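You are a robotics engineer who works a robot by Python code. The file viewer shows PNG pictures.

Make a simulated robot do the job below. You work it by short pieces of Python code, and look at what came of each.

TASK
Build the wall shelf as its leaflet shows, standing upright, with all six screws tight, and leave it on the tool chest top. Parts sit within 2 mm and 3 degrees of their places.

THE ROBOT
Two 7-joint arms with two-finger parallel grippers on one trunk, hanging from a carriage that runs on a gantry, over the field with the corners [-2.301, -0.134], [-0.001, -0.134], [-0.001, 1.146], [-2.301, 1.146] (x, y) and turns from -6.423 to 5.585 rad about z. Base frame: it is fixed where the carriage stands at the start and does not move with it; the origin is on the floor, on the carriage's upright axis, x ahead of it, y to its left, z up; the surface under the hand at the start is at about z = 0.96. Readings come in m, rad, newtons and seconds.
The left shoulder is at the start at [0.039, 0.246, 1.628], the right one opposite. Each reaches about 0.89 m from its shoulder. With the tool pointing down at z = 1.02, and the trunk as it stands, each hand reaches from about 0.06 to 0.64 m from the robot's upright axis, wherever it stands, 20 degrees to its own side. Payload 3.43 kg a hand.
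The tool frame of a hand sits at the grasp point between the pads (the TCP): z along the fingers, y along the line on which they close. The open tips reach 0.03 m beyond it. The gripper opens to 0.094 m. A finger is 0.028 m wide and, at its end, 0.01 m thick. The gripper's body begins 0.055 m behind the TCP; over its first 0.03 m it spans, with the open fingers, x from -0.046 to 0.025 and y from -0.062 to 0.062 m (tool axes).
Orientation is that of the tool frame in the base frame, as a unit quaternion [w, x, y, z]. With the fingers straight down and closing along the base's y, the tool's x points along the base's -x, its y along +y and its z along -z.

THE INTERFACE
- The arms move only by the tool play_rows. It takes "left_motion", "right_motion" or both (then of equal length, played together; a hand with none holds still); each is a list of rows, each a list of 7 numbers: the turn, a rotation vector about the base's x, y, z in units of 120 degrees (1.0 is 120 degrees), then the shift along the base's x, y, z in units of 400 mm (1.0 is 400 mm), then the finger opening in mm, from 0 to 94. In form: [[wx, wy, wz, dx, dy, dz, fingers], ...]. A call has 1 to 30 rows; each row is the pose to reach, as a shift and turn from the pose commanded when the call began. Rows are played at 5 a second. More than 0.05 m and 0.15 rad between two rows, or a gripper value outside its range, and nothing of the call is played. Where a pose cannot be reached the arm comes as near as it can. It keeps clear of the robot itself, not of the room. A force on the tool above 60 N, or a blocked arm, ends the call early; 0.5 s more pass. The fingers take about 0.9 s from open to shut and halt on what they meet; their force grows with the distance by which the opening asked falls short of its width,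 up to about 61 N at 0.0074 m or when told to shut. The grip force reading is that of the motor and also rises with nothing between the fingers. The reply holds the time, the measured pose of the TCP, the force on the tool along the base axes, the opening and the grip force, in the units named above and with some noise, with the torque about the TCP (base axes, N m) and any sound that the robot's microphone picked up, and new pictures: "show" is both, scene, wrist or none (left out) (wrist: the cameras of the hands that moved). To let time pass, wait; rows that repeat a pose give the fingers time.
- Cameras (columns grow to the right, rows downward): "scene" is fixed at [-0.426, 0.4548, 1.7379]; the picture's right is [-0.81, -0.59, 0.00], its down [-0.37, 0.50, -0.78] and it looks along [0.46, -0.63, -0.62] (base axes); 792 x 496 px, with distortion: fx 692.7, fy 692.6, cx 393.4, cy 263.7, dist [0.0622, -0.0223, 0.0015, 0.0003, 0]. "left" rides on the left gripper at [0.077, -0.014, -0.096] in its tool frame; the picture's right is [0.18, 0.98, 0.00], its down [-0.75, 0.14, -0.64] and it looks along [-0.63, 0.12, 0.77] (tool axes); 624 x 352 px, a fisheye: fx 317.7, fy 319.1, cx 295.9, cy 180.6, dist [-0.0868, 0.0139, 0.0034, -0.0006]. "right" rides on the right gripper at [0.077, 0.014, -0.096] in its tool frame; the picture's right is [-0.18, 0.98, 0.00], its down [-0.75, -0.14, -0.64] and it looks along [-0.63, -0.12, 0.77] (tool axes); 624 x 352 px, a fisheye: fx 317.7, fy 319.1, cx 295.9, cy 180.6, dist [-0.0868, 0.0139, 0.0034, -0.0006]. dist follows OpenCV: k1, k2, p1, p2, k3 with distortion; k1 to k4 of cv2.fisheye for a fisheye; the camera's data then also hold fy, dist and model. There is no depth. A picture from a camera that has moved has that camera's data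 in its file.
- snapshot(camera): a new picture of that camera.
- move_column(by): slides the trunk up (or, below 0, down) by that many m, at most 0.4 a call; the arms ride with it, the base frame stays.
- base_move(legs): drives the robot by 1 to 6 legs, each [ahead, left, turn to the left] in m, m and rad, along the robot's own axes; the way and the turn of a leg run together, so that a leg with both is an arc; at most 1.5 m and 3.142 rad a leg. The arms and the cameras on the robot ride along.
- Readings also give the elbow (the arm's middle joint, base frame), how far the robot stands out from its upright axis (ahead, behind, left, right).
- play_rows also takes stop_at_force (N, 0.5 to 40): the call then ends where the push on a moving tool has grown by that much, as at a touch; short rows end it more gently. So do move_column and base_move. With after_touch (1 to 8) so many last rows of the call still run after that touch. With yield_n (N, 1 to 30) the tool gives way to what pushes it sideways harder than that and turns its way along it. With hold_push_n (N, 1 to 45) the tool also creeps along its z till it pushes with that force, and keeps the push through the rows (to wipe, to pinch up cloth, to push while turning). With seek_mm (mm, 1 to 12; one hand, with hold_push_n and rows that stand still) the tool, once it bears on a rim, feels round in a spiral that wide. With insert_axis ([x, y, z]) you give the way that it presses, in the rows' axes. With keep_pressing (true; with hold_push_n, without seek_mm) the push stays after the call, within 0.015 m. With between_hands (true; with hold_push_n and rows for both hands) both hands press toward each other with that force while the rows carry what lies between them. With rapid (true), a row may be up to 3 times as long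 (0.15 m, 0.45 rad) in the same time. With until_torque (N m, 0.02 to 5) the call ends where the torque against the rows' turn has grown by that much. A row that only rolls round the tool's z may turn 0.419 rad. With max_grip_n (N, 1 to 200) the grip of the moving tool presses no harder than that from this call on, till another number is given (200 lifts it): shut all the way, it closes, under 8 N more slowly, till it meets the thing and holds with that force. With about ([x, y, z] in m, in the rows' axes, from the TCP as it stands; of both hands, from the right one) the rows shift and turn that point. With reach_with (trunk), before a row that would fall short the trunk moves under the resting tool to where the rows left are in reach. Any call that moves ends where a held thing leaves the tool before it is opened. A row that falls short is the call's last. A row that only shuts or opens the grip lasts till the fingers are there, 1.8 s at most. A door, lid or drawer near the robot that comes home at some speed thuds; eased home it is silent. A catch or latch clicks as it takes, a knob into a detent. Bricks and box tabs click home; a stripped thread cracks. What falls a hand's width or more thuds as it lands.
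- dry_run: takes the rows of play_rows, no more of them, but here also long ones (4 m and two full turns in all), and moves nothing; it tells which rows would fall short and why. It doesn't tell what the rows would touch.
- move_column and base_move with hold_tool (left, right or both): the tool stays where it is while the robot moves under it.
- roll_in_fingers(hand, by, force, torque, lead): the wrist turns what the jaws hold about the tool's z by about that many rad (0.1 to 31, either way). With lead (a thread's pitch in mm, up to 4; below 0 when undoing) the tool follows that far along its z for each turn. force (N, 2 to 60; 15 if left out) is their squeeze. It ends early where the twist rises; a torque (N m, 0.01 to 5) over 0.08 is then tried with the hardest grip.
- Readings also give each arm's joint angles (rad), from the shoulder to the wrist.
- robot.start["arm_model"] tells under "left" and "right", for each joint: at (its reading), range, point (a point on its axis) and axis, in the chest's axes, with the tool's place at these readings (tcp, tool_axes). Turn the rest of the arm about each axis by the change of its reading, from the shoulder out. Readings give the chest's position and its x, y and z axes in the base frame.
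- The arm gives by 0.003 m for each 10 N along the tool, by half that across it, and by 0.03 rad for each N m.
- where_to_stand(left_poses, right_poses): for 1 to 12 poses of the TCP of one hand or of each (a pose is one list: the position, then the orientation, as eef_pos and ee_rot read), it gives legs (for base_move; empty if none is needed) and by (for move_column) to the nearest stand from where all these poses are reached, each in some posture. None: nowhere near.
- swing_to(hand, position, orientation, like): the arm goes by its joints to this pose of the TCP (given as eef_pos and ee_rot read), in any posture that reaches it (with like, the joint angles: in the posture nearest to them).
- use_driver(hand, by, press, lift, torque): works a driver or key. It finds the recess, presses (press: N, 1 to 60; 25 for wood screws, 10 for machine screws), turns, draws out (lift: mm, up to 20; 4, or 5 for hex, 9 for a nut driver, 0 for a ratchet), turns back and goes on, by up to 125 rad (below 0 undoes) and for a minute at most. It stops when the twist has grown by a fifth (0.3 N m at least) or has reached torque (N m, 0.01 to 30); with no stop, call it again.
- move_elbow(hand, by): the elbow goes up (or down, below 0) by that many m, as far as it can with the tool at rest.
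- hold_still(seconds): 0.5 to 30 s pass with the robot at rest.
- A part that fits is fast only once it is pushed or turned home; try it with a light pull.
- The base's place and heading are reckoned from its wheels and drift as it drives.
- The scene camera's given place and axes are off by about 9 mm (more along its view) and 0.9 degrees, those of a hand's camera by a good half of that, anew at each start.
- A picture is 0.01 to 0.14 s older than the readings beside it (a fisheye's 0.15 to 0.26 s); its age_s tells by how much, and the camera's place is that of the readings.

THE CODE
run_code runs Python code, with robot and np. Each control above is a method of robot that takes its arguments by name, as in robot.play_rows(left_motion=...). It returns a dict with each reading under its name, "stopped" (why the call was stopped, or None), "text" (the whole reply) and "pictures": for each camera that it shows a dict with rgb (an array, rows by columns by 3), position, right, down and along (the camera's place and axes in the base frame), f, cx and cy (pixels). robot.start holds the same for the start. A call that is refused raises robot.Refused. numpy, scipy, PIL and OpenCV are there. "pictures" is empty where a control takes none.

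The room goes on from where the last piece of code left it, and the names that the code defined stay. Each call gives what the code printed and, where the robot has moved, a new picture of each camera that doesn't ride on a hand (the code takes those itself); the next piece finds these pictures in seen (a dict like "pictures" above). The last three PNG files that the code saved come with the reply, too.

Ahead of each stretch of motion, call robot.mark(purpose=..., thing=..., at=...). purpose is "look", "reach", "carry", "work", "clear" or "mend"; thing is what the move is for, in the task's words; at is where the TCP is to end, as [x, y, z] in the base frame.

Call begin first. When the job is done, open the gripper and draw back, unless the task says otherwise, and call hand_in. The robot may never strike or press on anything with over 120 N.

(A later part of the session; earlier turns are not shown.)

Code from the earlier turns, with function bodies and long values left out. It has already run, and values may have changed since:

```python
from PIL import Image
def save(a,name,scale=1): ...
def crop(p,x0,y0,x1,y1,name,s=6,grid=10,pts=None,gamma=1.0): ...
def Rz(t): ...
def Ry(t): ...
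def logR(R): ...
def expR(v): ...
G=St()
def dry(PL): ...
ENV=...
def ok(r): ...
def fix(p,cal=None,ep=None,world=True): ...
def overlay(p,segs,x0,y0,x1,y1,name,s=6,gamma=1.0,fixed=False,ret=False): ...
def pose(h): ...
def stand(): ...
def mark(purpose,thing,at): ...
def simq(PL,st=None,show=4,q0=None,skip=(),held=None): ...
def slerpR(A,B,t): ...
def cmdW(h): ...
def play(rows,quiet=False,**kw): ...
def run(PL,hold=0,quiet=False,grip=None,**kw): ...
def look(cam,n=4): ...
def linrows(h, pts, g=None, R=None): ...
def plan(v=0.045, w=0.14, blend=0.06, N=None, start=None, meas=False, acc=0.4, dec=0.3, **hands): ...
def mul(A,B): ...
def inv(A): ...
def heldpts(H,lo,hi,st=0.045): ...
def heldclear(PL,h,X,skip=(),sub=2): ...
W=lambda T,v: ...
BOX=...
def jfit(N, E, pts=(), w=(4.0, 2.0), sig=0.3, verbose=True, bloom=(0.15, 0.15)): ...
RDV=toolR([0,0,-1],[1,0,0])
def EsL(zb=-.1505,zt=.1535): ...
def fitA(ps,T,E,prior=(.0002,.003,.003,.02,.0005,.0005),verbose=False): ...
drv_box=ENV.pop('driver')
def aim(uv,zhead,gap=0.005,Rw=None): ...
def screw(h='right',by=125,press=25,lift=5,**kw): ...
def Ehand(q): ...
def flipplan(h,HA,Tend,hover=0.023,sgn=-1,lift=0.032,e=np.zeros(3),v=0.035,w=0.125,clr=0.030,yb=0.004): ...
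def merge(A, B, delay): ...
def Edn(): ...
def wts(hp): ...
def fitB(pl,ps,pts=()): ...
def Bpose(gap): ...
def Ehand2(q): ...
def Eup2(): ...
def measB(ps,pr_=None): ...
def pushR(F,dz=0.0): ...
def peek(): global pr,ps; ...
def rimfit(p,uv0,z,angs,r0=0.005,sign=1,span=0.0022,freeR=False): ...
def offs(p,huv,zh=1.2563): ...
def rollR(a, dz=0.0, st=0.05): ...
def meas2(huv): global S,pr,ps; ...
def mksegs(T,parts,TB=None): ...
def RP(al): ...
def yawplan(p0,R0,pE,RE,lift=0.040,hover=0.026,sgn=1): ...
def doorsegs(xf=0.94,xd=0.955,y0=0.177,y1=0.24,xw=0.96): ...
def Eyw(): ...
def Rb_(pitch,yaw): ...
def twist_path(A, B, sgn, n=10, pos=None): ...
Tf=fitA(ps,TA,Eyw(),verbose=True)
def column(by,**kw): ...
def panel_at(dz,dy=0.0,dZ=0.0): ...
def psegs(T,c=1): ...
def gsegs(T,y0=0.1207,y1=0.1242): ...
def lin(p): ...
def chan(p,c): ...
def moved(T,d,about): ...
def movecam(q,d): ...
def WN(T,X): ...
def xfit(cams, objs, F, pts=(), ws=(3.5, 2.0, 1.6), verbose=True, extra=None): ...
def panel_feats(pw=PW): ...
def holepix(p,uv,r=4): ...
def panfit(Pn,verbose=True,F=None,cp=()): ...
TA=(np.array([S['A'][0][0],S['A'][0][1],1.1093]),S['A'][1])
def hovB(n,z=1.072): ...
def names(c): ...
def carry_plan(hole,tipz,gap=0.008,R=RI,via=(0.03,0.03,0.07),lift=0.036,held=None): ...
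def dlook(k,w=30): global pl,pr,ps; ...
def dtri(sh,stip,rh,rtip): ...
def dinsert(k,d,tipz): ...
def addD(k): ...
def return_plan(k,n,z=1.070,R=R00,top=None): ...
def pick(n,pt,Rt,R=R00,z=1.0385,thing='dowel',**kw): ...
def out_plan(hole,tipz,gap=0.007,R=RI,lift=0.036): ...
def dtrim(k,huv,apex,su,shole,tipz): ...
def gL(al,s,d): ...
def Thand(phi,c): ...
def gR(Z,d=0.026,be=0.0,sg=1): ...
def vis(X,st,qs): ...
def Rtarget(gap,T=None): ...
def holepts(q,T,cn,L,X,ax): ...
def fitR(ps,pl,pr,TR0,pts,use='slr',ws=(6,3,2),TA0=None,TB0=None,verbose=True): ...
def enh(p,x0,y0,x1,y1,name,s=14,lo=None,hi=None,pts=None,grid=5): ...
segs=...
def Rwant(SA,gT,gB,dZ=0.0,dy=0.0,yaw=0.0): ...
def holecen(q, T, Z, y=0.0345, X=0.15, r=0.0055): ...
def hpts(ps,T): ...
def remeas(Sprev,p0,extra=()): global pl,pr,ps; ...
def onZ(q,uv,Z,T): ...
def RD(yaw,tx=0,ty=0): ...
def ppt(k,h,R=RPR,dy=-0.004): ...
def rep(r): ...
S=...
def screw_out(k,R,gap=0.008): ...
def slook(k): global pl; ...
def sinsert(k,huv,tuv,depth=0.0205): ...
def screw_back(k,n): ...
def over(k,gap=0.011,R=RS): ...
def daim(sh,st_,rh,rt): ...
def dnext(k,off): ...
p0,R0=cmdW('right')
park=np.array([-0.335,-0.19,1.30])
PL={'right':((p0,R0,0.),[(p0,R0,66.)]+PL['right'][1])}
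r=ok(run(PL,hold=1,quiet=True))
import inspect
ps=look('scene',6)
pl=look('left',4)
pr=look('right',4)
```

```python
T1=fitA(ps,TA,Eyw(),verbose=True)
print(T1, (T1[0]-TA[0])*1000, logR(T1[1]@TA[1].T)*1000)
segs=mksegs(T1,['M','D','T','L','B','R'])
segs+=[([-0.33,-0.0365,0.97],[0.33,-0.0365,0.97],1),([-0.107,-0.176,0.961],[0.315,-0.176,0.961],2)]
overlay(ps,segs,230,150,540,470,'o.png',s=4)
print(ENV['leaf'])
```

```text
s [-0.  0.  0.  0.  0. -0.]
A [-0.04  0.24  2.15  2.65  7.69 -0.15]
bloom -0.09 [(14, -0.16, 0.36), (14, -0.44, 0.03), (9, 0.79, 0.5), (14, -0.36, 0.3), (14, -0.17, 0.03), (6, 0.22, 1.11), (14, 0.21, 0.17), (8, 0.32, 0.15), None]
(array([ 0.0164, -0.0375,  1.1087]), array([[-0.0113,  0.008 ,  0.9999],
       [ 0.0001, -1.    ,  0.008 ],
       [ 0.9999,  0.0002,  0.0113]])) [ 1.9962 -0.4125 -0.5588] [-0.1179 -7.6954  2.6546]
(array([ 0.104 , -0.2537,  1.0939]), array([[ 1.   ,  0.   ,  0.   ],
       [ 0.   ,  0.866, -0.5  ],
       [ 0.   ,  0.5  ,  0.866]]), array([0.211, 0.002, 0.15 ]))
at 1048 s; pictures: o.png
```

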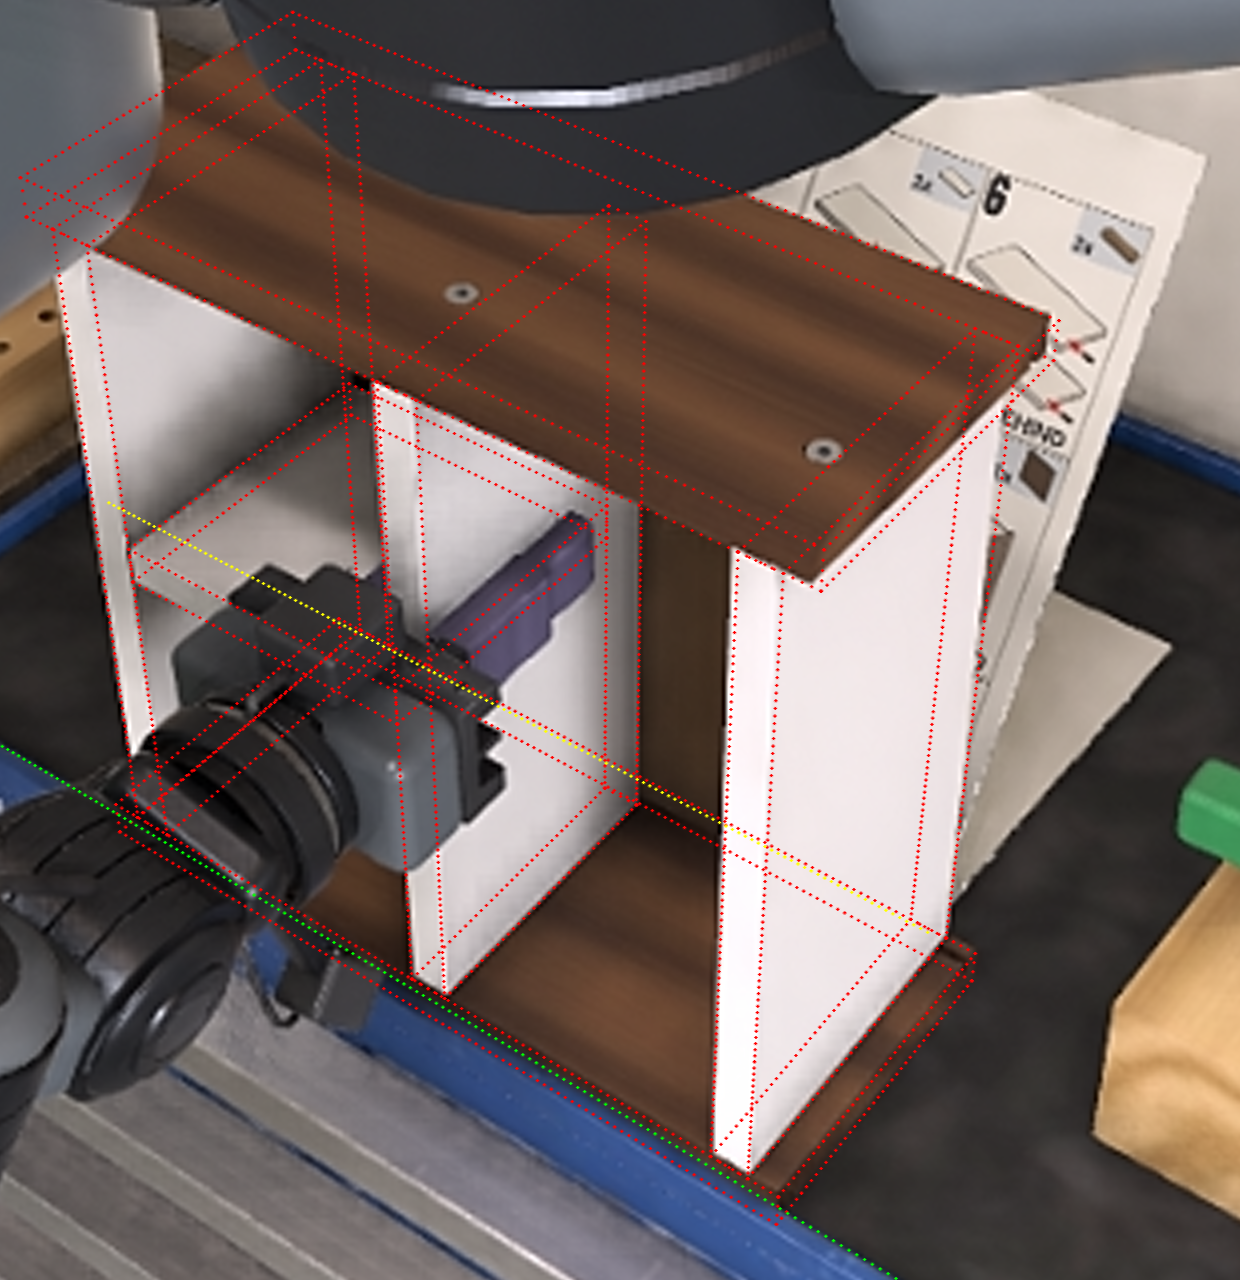

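```python
TA=(np.array([0.0160,-0.0375,1.1095]),Rz(np.pi+0.007)@Ry(-np.pi/2))
Pm=pose('left'); HAf=mul(inv(Pm),TA); print('TCP in A',mul(inv(TA),Pm)[0].round(4))
PARTS=['M','T','L','B','P','R']
Xf=np.vstack([heldpts(HAf,*BOX[k],0.05) for k in PARTS])
comA=np.array([0,0.067,0.005]); comH=W(HAf,comA).ravel(); WT=22.0
def sagcmd(p,R,load=1.0):
    r=R@comH; tq=np.cross(r,[0,0,-WT*load]); return p+[0,0,0.00040*WT*load], expR(-0.03*tq)@R
Tend=(np.array([0.045,-0.0410,1.110]),Rz(np.pi))
pe,Re_=mul(Tend,inv(HAf)); print('final tool',pe.round(4),Re_.round(3))
def rollplan(hover=0.022,clr=0.028,lift=0.024):
    p0,R0=Pm; Rres=Re_@(Ry(-np.pi/2)@R0).T
    Wl=[(p0+[0,-0.002,lift*0.7],R0)]; z0,z1=p0[2]+lift,pe[2]+hover; n=10
    for a in np.linspace(0,1,n+1)[1:]:
        R=slerpR(np.eye(3),Rres,a)@Ry(-a*np.pi/2)@R0; X=Xf@R.T
        p=p0+[0,-0.002,0]+(pe-p0-[0,-0.002,0])*(1-(1-a)**2); need=0.96+clr-X[:,2].min()
        p[2]=max(need,z0+(z1-z0)*a) if a<1 else z1
        Wl.append((p,R))
    zs=np.array([w_[0][2] for w_ in Wl])
    for it in range(60): zs[1:-1]=np.maximum(zs[1:-1],(zs[:-2]+zs[2:])/2)
    for w_,z in zip(Wl,zs): w_[0][2]=z
    act=plan(v=0.025,w=0.10,start={'left':(Pm[0],Pm[1],0.)},left=[(p,R,0,0.03) for p,R in Wl])
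    cm=[sagcmd(p,R)+((0,0.008,0.008) if i==0 else (0,0.03)) for i,(p,R) in enumerate(Wl)]
    return plan(v=0.025,w=0.10,left=cm),act
PLr,PLa=rollplan()
for s in PLr['left'][1]: print(s[0].round(4),logR(s[1]@cmdW('left')[1].T).round(3),s[2])
sk=[k for k in ENV if k.startswith('w_')]
heldclear(PLa,'left',Xf,skip=sk)
heldclear(PLa,'left',Xf,skip=sk+['chest','rimF'])
heldclear(PLa,'left',Xf,skip=sk+['chest','rimF','leaf','handles'])
simq(PLr,show=3,skip=sk,held={'left':Xf,'right':None}); dry(PLr); print(G.grip)
```

```text
TCP in A [0.0278 0.0449 0.0011]
final tool [ 0.0172 -0.0859  1.1111] [[ 1.    -0.001 -0.027]
 [-0.027 -0.004 -1.   ]
 [ 0.     1.    -0.004]]
[ 0.0153 -0.0835  1.1465] [-0.012 -0.001 -0.   ] 0.0
[ 0.0163 -0.0839  1.1544] [-0.025 -0.001 -0.   ] 0.0
[ 0.0172 -0.0843  1.1623] [-0.036 -0.009 -0.   ] 0.0
[ 0.0174 -0.0845  1.17  ] [-0.039 -0.036 -0.   ] 0.0
[ 0.0174 -0.0846  1.1847] [-0.039 -0.108 -0.001] 0.0
[ 0.0174 -0.0848  1.2003] [-0.038 -0.208 -0.001] 0.0
[ 0.0174 -0.0849  1.2106] [-0.038 -0.307 -0.002] 0.0
[ 0.0173 -0.0851  1.2185] [-0.037 -0.407 -0.002] 0.0
[ 0.0173 -0.0852  1.2243] [-0.036 -0.506 -0.003] 0.0
[ 0.0173 -0.0853  1.2279] [-0.035 -0.605 -0.004] 0.0
[ 0.0173 -0.0854  1.2293] [-0.035 -0.705 -0.005] 0.0
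[ 0.0173 -0.0855  1.2285] [-0.034 -0.804 -0.006] 0.0
[ 0.0173 -0.0856  1.2254] [-0.033 -0.903 -0.006] 0.0
[ 0.0173 -0.0857  1.2201] [-0.032 -1.003 -0.007] 0.0
[ 0.0172 -0.0858  1.2126] [-0.031 -1.102 -0.008] 0.0
[ 0.0172 -0.0858  1.203 ] [-0.03  -1.202 -0.009] 0.0
[ 0.0172 -0.0859  1.1914] [-0.029 -1.301 -0.01 ] 0.0
[ 0.0172 -0.0859  1.1776] [-0.028 -1.4   -0.011] 0.0
[ 0.0172 -0.0859  1.1604] [-0.026 -1.497 -0.013] 0.0
[ 0.0172 -0.0859  1.147 ] [-0.026 -1.564 -0.013] 0.0
[ 0.0172 -0.0859  1.1419] [-0.025 -1.589 -0.014] 0.0
0:rimF 1 1:rimF 8 2:rimF 15 3:leaf 16 4:leaf 16 5:leaf 16 6:leaf 16 7:leaf 16 8:leaf 16 9:leaf 16 10:leaf 16 11:leaf 16 12:leaf 16 13:leaf 16 14:leaf 16 15:leaf 15 16:rimF 14 17:rimF 13
0:leaf 8 1:leaf 13 2:leaf 15 3:leaf 16 4:leaf 16 5:leaf 16 6:leaf 16 7:leaf 16 8:leaf 16 9:leaf 16 10:leaf 16 11:leaf 16 12:leaf 16 13:leaf 16 14:leaf 16 15:leaf 15 16:leaf 14 17:leaf 14
0:key 63 1:key 70 2:key 84 3:key 92 4:key 101 5:key 104 6:driver 97 7:driver 91 8:driver 86 9:key 79 10:key 62 11:key 46 12:key 42 13:key 47 14:key 58 15:key 70 16:key 81 17:key 88
left
  2 [ 0.017 -0.084  1.162] e0.000 mg0.37 [-0.21  0.09 -1.09  1.44  1.1   0.32  0.2 ] el[0.24 0.3  1.29] rimF 0.087 oth0.31 cg0.192 | held rimF 0.014
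  5 [ 0.017 -0.085  1.2  ] e0.000 mg0.33 [-0.19  0.15 -1.16  1.59  1.13  0.23 -0.08] el[0.26 0.29 1.29] rimF 0.121 oth0.30 cg0.191 | held leaf 0.019
  8 [ 0.017 -0.085  1.224] e0.000 mg0.29 [-0.16  0.19 -1.22  1.68  1.17  0.16 -0.43] el[0.28 0.29 1.29] rimF 0.149 oth0.29 cg0.189 | held leaf 0.018
  11 [ 0.017 -0.086  1.228] e0.000 mg0.26 [-0.13  0.21 -1.26  1.7   1.2   0.13 -0.72] el[0.28 0.28 1.29] rimF 0.166 oth0.30 cg0.187 | held leaf 0.019
  14 [ 0.017 -0.086  1.213] e0.000 mg0.24 [-0.1   0.21 -1.29  1.64  1.23  0.12 -0.97] el[0.28 0.27 1.29] leaf 0.167 oth0.31 cg0.186 | held leaf 0.020
  17 [ 0.017 -0.086  1.178] e0.000 mg0.21 [-0.08  0.18 -1.31  1.5   1.25  0.13 -1.15] el[0.27 0.26 1.29] rimF 0.141 oth0.33 cg0.185 | held leaf 0.021
  20 [ 0.017 -0.086  1.142] e0.000 mg0.20 [-0.06  0.14 -1.31  1.33  1.27  0.16 -1.23] el[0.26 0.25 1.29] rimF 0.108 oth0.34 cg0.185 | held leaf 0.016
21 rows; dry: every row is in reach
{'left': np.float64(0.0), 'right': np.float64(66.0)}
at 1048 s; pictures: scene
```

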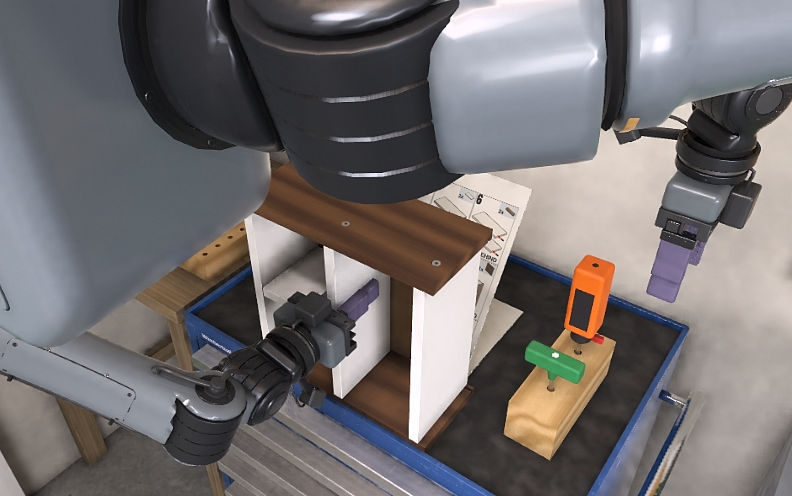

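```python
Tend=(np.array([0.052,-0.0410,1.110]),Rz(np.pi)); pe,Re_=mul(Tend,inv(HAf))
PLr,PLa=rollplan()
heldclear(PLa,'left',Xf,skip=sk+['chest','rimF','leaf','handles'])
mark('carry','wall shelf',pe)
r=run(PLr,hold=3); print(r['text'])
ps=look('scene',6); pl=look('left',3)
Tn=mul(pose('left'),HAf); print(Tn[0].round(4),(logR(Tn[1]@Tend[1].T)*1000).round(1))
segs=mksegs(Tn,['M','D','T','L','B','R'])+[([-0.33,-0.0365,0.97],[0.33,-0.0365,0.97],1),([-0.107,-0.176,0.961],[0.315,-0.176,0.961],2)]
overlay(ps,segs,200,130,540,460,'o.png',s=4)
Image.fromarray(np.clip(pl['rgb'],0,255).astype(np.uint8)).resize((1248,704),Image.BICUBIC).save('l.png')
```

```text
0:key 63 1:key 71 2:key 85 3:key 94 4:key 104 5:driver 106 6:driver 99 7:driver 93 8:driver 89 9:key 81 10:key 65 11:key 51 12:key 48 13:key 54 14:key 65 15:key 77 16:key 88 17:key 95
t 1053.9 stopped: None
  > left_mean force: [0.17, -0.14, -21.44]
  > right_mean force: [0.02, -0.07, 0.14]
  > left joints allow a turn about the tool's z of: [1.745, -4.014]
  > stops so far: 1
  left p [0.0288, -0.0872, 1.1414] F [0.8, 0.4, -22.1] T [0.49, 0.59, 0.0] open 0.0191 gf 60.7 q [-0.101, 0.173, -1.241, 1.384, 1.19, 0.194, -1.236] el [0.2694, 0.2651, 1.2916]
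  pose left [ 0.0286 -0.0868  1.1407] err [  4.3  -0.8  -1.3   6.8  15.4 -16.6]
time_s: 1053.9
left_eef_pos: [0.0288, -0.0872, 1.1414]
left_ee_rot: [0.708, 0.706, -0.016, -0.012]
left_force: [0.8, 0.4, -22.1]
left_mean force: [0.17, -0.14, -21.44]
left_ft_torque: [0.49, 0.59, 0.0]
left_opening: 0.0191
left_grasp_force: 60.7
left_joint angles: [-0.101, 0.173, -1.241, 1.384, 1.19, 0.194, -1.236]
left_elbow: [0.2694, 0.2651, 1.2916]
right_eef_pos: [-0.3368, -0.1931, 1.2991]
right_ee_rot: [0.0, 1.0, 0.0, 0.0]
right_force: [0.7, -0.1, 0.2]
right_mean force: [0.02, -0.07, 0.14]
right_ft_torque: [0.0, -0.02, -0.01]
right_opening: 0.066
right_grasp_force: 0.0
right_joint angles: [1.89, 1.026, -2.194, 1.897, -1.19, 0.045, -2.255]
right_elbow: [-0.5129, 0.0057, 1.6707]
left joints allow a turn about the tool's z of: [1.745, -4.014]
trunk travel left (down, up): [-0.78, 0.001]
robot x, y, heading: [-0.0089, 0.2642, -1.517]
stands out: [0.494, 0.094, 0.352, 0.604]
chest position: [-0.0068, 0.266, 1.627]
chest axes: [[0.0582, -0.9983, -0.0009], [0.9983, 0.0582, -0.0001], [0.0001, -0.0009, 1.0]]
stops so far: 1
[ 0.0571 -0.0423  1.1393] [ -7.9  -2.8 -16.6]
at 1054 s; pictures: scene, o.png, l.png
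```

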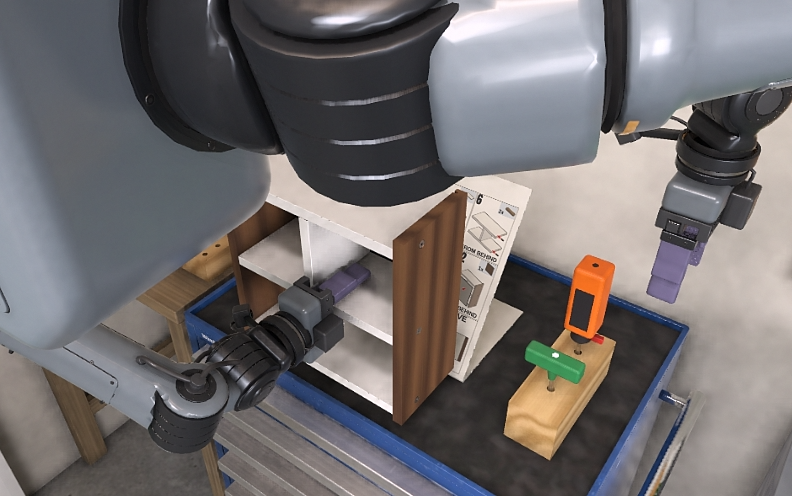

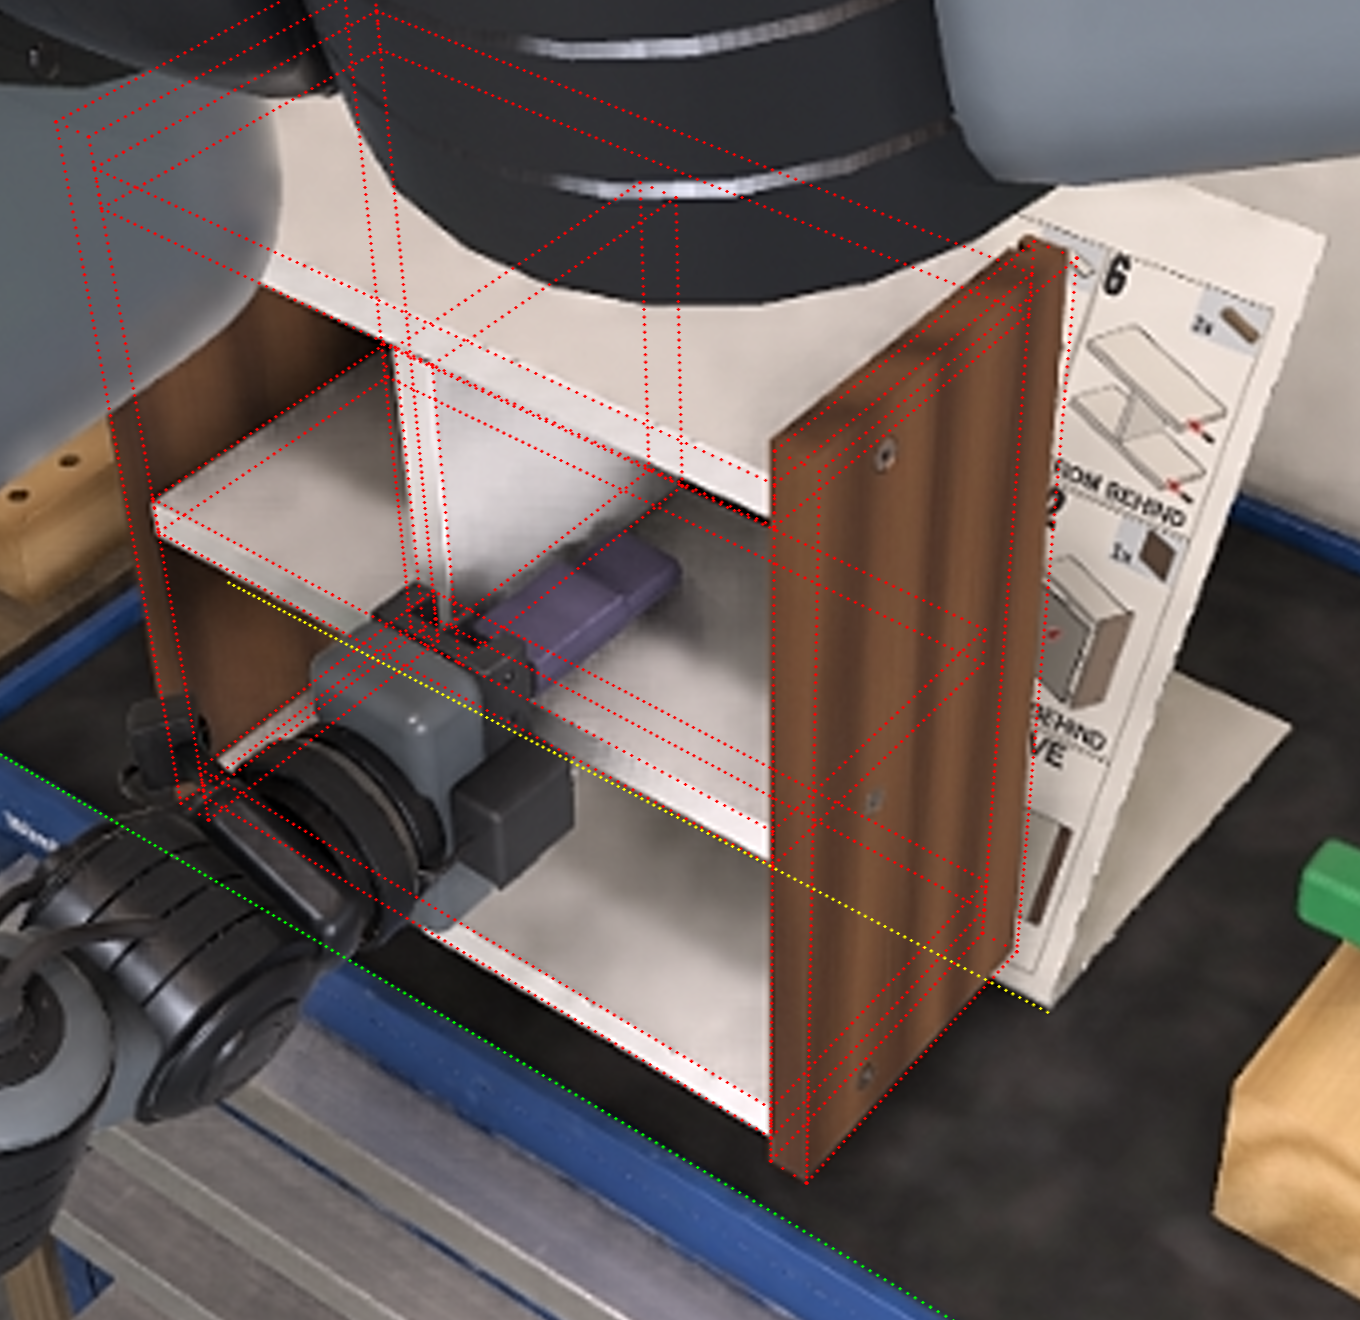

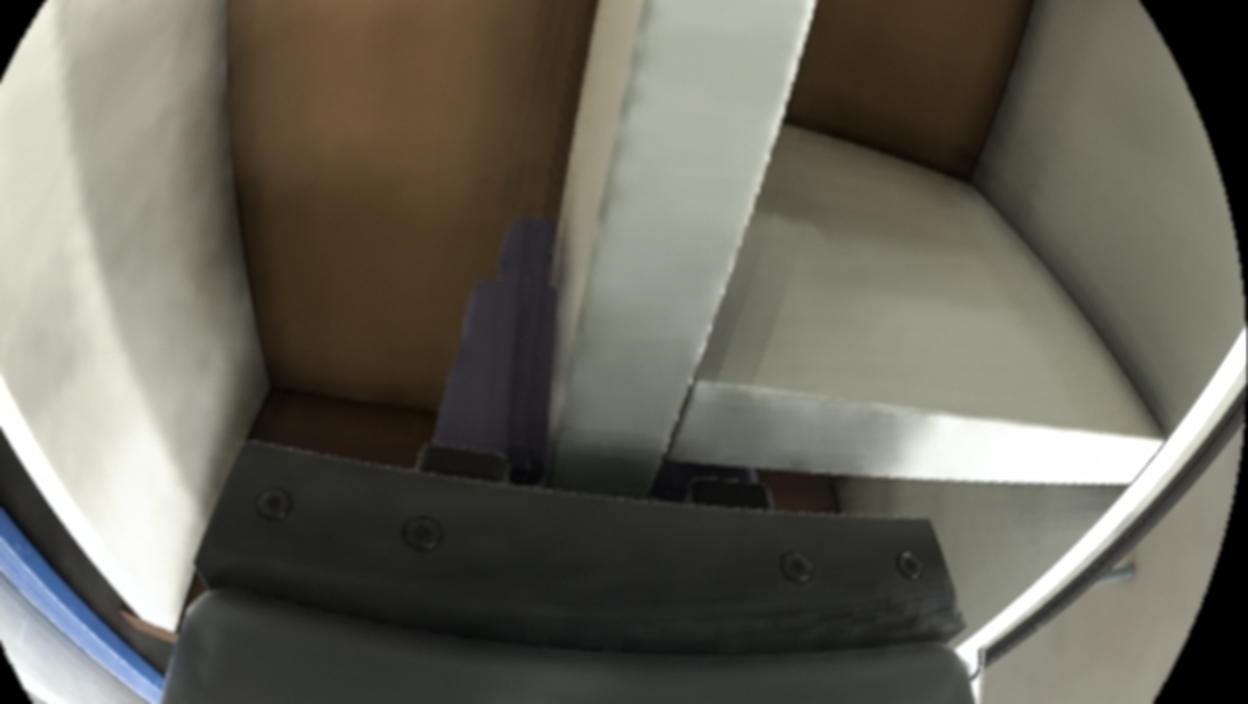

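```python
Fu=[('s','A',[0.03,0,-.1375],[.13,0,-.1375],'e','g',.3),
('s','A',[0.07,0,-.0075],[.13,0,-.0075],'e','g',.4),
('s','A',[-.125,0,-.0075],[-.04,0,-.0075],'e','g',.3),
('s','A',[-.06,0,.1265],[-.015,0,.1265],'e','g',.3),
('s','A',[.135,0,-.11],[.135,0,.12],'e','g',.3),
('s','A',[.15,0.01,-.1498],[.15,.10,-.1498],'e','r',.4),
('s','A',[.15,0.13,-.12],[.15,.13,.14],'e','g',.4),
('s','A',[.135,0.01,.153],[.135,.11,.153],'e','g',.4),
('s','A',[-.135,0.01,.0075],[-.135,.09,.0075],'e','g',.3),
('s','A',[-.15,0,-.09],[-.15,0,-.04],'e','r',.5),
('s','A',[-.0075,0,.07],[-.0075,0,.12],'e','g',.5)]
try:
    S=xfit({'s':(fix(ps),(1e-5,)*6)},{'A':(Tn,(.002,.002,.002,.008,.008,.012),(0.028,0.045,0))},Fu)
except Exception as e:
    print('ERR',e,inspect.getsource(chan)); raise
Tf=S['A']; print(Tf[0].round(4),(logR(Tf[1]@Tend[1].T)*1000).round(1))
C=np.array([[-.15,0,-.1498],[.15,0,-.1498],[-.15,.13,-.1498],[.15,.13,-.1498]])
print('tool-based feet',WN(Tn,C).round(4)); print('picture-based feet',WN(Tf,C).round(4)); print('sd',np.std([WN(s['A'],C) for s in S['_s']],axis=0).round(4))
segs=mksegs(Tf,['M','D','T','L','B','R'])+[([-0.33,-0.0365,0.97],[0.33,-0.0365,0.97],1),([-0.107,-0.176,0.961],[0.315,-0.176,0.961],2)]
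overlay(ps,segs,200,130,540,460,'o.png',s=4)
overlay(ps,[([-0.33,-0.0365,0.97],[0.33,-0.0365,0.97],1),([-0.107,-0.176,0.961],[0.315,-0.176,0.961],2)],370,340,490,470,'o2.png',s=9,gamma=0.6)
```

```text
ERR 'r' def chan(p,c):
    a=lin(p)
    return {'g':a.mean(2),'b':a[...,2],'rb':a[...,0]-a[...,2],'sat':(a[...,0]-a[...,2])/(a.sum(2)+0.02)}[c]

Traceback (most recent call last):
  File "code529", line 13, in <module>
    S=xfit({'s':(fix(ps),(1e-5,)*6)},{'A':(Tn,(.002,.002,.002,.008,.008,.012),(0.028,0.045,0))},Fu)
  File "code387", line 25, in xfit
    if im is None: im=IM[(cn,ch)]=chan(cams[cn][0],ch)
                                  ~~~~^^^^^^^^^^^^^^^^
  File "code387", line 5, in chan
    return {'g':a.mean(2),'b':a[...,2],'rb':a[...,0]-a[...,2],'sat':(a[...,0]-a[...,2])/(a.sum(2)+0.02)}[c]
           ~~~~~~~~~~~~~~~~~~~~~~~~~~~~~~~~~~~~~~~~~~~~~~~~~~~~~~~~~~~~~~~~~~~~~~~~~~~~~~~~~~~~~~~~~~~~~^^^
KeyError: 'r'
at 1054 s; pictures: none, as the robot has not moved
```

```python
Fu=[f[:5]+(('rb' if f[5]=='r' else f[5]),f[6]) for f in Fu]
S=xfit({'s':(fix(ps),(1e-5,)*6)},{'A':(Tn,(.002,.002,.002,.008,.008,.012),(0.028,0.045,0))},Fu)
Tf=S['A']; print(Tf[0].round(4),(logR(Tf[1]@Tend[1].T)*1000).round(1))
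C=np.array([[-.15,0,-.1498],[.15,0,-.1498],[-.15,.13,-.1498],[.15,.13,-.1498]])
print('tool-based feet',WN(Tn,C).round(4)); print('picture-based feet',WN(Tf,C).round(4)); print('sd',np.std([WN(s['A'],C) for s in S['_s']],axis=0).round(4))
segs=mksegs(Tf,['M','D','T','L','B','R'])+[([-0.33,-0.0365,0.97],[0.33,-0.0365,0.97],1),([-0.107,-0.176,0.961],[0.315,-0.176,0.961],2)]
overlay(ps,segs,200,130,540,460,'o.png',s=4)
overlay(ps,[([-0.33,-0.0365,0.97],[0.33,-0.0365,0.97],1),([-0.107,-0.176,0.961],[0.315,-0.176,0.961],2)],370,340,490,470,'o2.png',s=9,gamma=0.6)
```

```text
s [-0.  0.  0. -0. -0. -0.] | A [ 3.  -1.8 -2.2 10.6 11.3  3.5] | 
sA:21 -0.04±0.06; sA:14 -0.18±0.08; sA:15 0.06±0.07; sA:9 0.02±0.09; sA:19 -0.08±0.07; sA:18 0.28±0.11; sA:20 0.01±0.37; sA:21 0.14±0.11; sA:15 -0.15±0.06; sA:8 0.07±0.12; sA:10 -0.13±0.10;
[ 0.0599 -0.044   1.1372] [  2.6   8.6 -13. ]
tool-based feet [[ 0.2075 -0.046   0.9899]
 [-0.0925 -0.041   0.989 ]
 [ 0.2053 -0.176   0.9909]
 [-0.0946 -0.171   0.9901]]
picture-based feet [[ 0.2086 -0.0455  0.9861]
 [-0.0914 -0.0416  0.9887]
 [ 0.2069 -0.1755  0.9858]
 [-0.0931 -0.1716  0.9884]]
sd [[0.0005 0.0006 0.0006]
 [0.0005 0.0006 0.0006]
 [0.0005 0.0006 0.0006]
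 [0.0005 0.0006 0.0006]]
at 1054 s; pictures: o.png, o2.png
```

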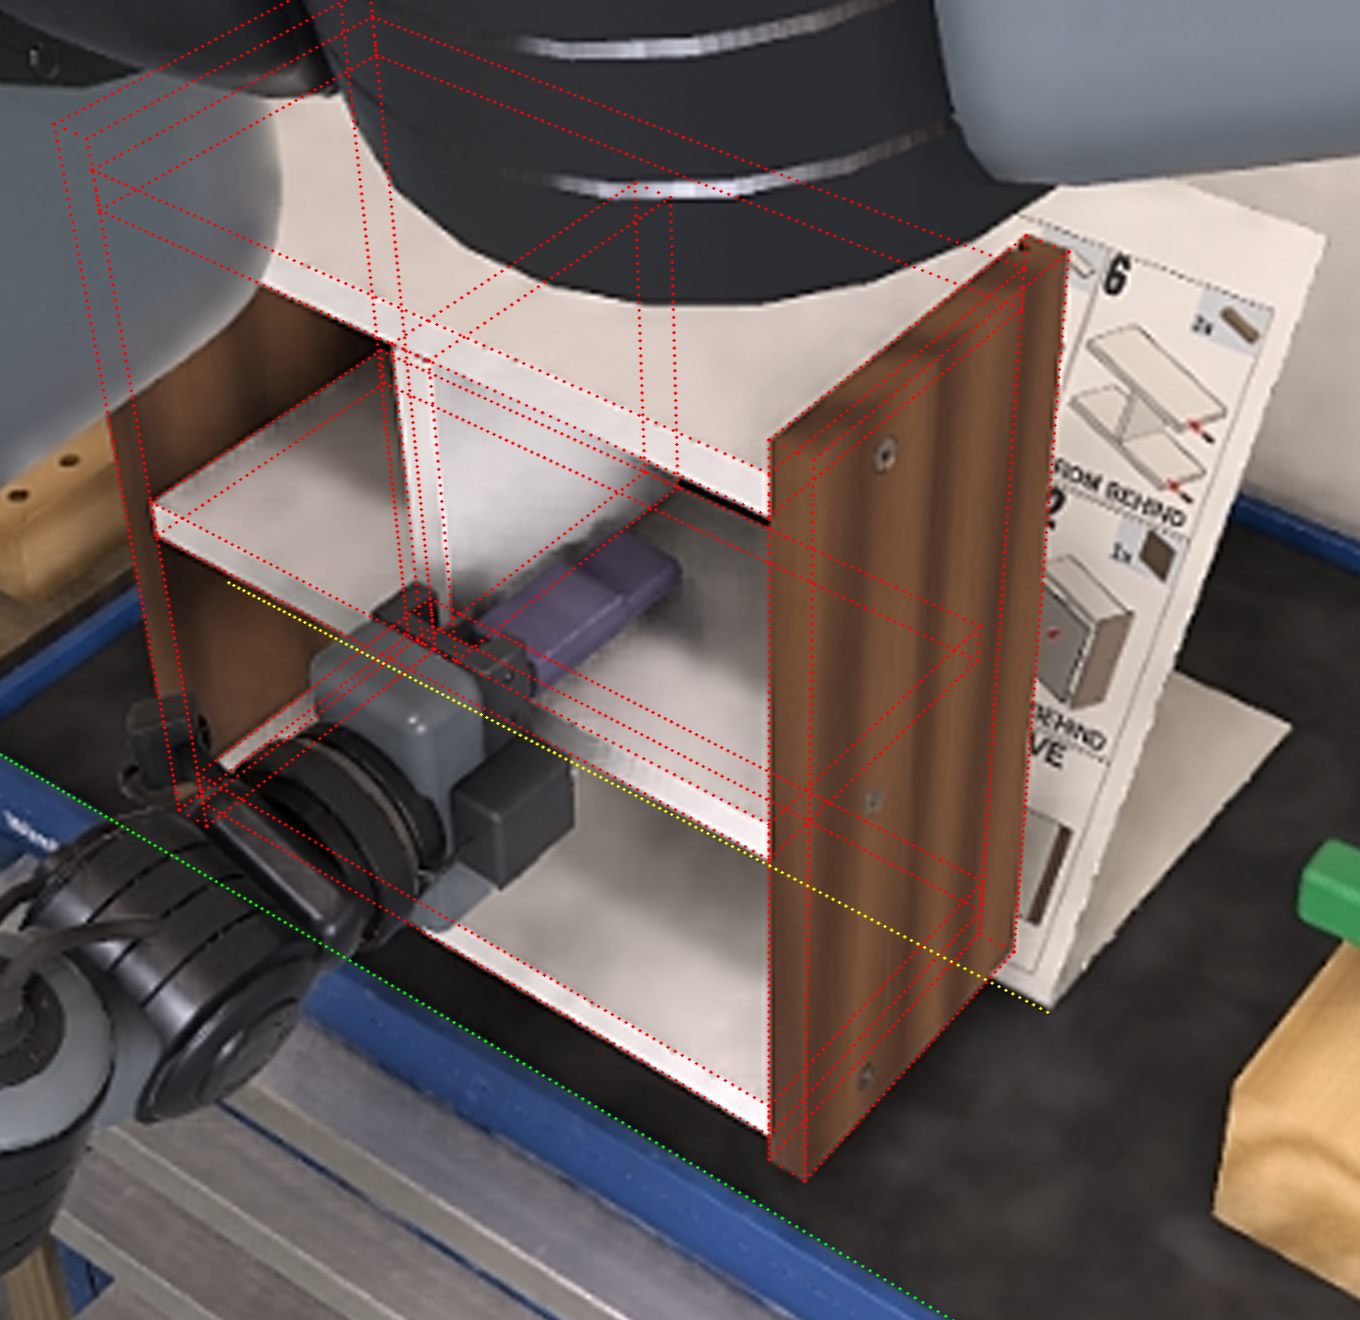

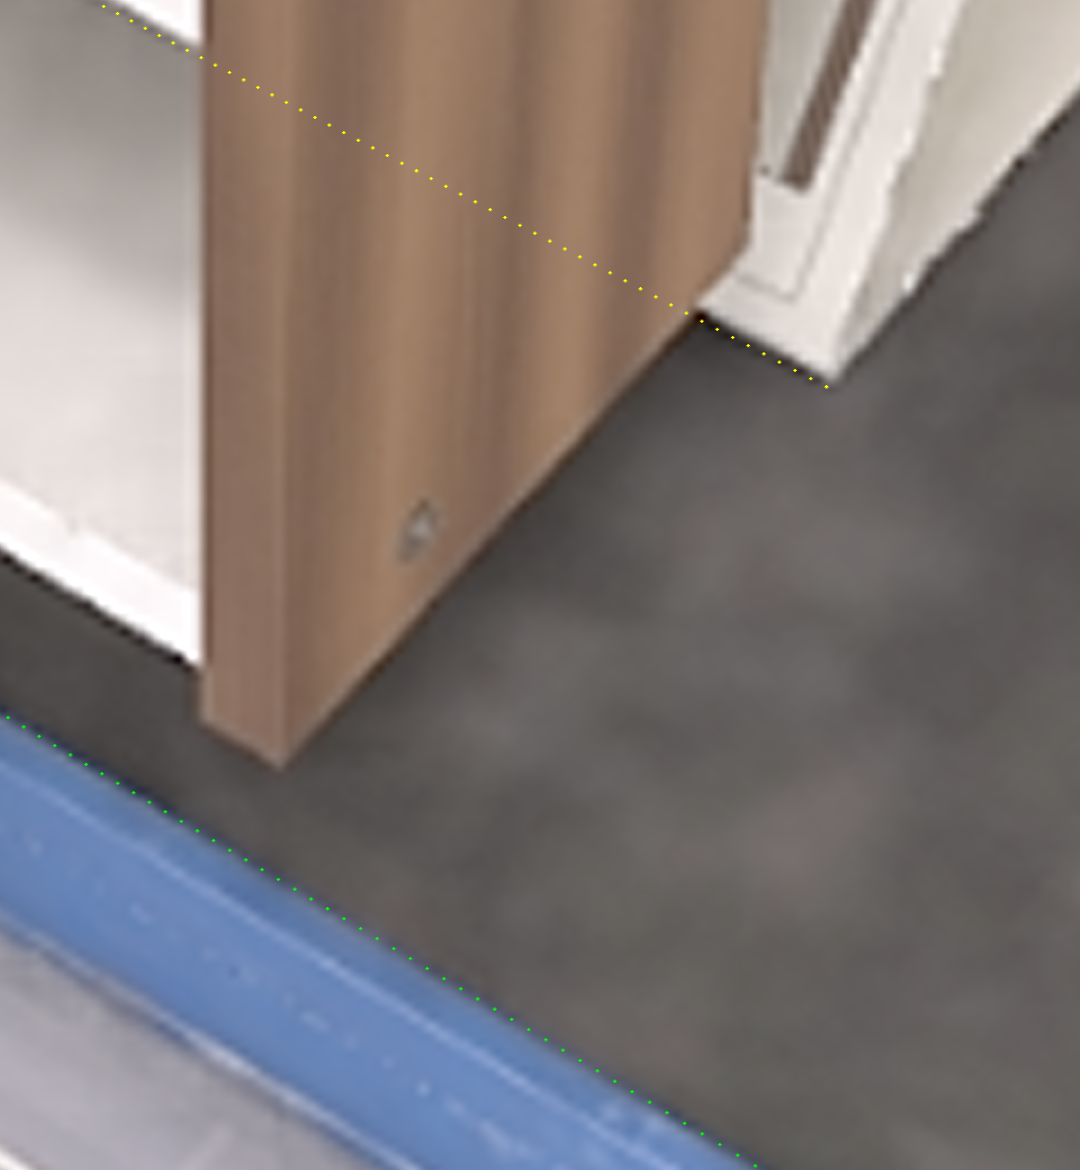

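```python
p0,R0=cmdW('left'); R1=Rz(0.013)@R0; p1=p0+[0,0.0023,-0.014]
mark('carry','wall shelf',pose('left')[0]+[0,0.0023,-0.027])
PLd=linrows('left',[(p1,0.005),(p1+[0,0,-0.009],0.0045),(p1+[0,0,-0.025],0.002)],R=R1)
r=run(PLd,stop_at_force=15); print(r['text'])
ps=look('scene',6)
Hs=mul(inv(mul(Tn,inv(HAf))),Tf); Tn2=mul(pose('left'),Hs)
S=xfit({'s':(fix(ps),(1e-5,)*6)},{'A':(Tn2,(.002,.002,.002,.008,.008,.012),(0.028,0.045,0))},Fu); Tf2=S['A']
print('tool-based feet',WN(Tn2,C).round(4)); print('picture-based feet',WN(Tf2,C).round(4))
segs=mksegs(Tf2,['M','D','T','L','B','R'])+[([-0.33,-0.0365,0.97],[0.33,-0.0365,0.97],1),([-0.107,-0.176,0.961],[0.315,-0.176,0.961],2)]
overlay(ps,segs,200,130,540,460,'o.png',s=4)
overlay(ps,[],370,340,490,470,'o2.png',s=9,gamma=0.6)
```

```text
t 1057.0 stopped: stopped in row 13 (left hand): the force on the tool changed by as much as was asked; the commanded pose now lies on the row's line, as far along as the tool got
  > left joints allow a turn about the tool's z of: [1.92, -3.316]
  > stops so far: 1
  > stopped in row 13 (left hand): the force on the tool changed by as much as was asked; the commanded pose now lies on the row's line, as far along as the tool got
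  left p [0.0271, -0.0852, 1.1098] F [1.5, -2.1, -13.9] T [0.62, 0.76, -0.24] open 0.0191 gf 61.0 q [-0.11, 0.099, -1.203, 1.215, 1.192, 0.265, -1.155] el [0.2465, 0.2669, 1.2872]
  pose left [ 0.0268 -0.0846  1.1097] err [0. 0. 0. 0. 0. 0.]
time_s: 1057.0
left_eef_pos: [0.0271, -0.0852, 1.1098]
left_ee_rot: [0.708, 0.706, -0.014, -0.007]
left_force: [1.5, -2.1, -13.9]
left_ft_torque: [0.62, 0.76, -0.24]
left_opening: 0.0191
left_grasp_force: 61.0
left_joint angles: [-0.11, 0.099, -1.203, 1.215, 1.192, 0.265, -1.155]
left_elbow: [0.2465, 0.2669, 1.2872]
right_eef_pos: [-0.3367, -0.1935, 1.2991]
right_ee_rot: [0.0, 1.0, 0.0, 0.0]
right_force: [-0.2, -0.9, 0.8]
right_ft_torque: [0.02, -0.03, -0.03]
right_opening: 0.066
right_grasp_force: 0.1
right_joint angles: [1.89, 1.026, -2.194, 1.897, -1.19, 0.045, -2.255]
right_elbow: [-0.5147, -0.0022, 1.6701]
left joints allow a turn about the tool's z of: [1.92, -3.316]
trunk travel left (down, up): [-0.78, 0.001]
robot x, y, heading: [-0.0089, 0.2642, -1.517]
stands out: [0.494, 0.094, 0.33, 0.604]
chest position: [-0.0067, 0.2658, 1.6269]
chest axes: [[0.0582, -0.9983, -0.0005], [0.9983, 0.0582, 0.0], [0.0, -0.0005, 1.0]]
stops so far: 1
stopped in row 13 (left hand): the force on the tool changed by as much as was asked; the commanded pose now lies on the row's line, as far along as the tool got
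s [-0.  0.  0.  0.  0.  0.] | A [ 0.4 -1.2 -0.5 -0.1 -1.6  0.7] | 
sA:21 0.00±0.06; sA:14 -0.18±0.07; sA:16 0.02±0.08; sA:9 0.01±0.08; sA:19 -0.04±0.09; sA:17 0.21±0.15; sA:22 -0.13±0.31; sA:20 0.12±0.11; sA:14 -0.08±0.08; sA:8 0.05±0.07; sA:10 -0.10±0.10;
tool-based feet [[ 0.207  -0.0412  0.9559]
 [-0.093  -0.0408  0.9573]
 [ 0.2068 -0.1712  0.9555]
 [-0.0932 -0.1708  0.9568]]
picture-based feet [[ 0.2076 -0.0423  0.9557]
 [-0.0924 -0.0421  0.9566]
 [ 0.2075 -0.1723  0.9553]
 [-0.0925 -0.1721  0.9562]]
at 1057 s; pictures: scene, o.png, o2.png
```

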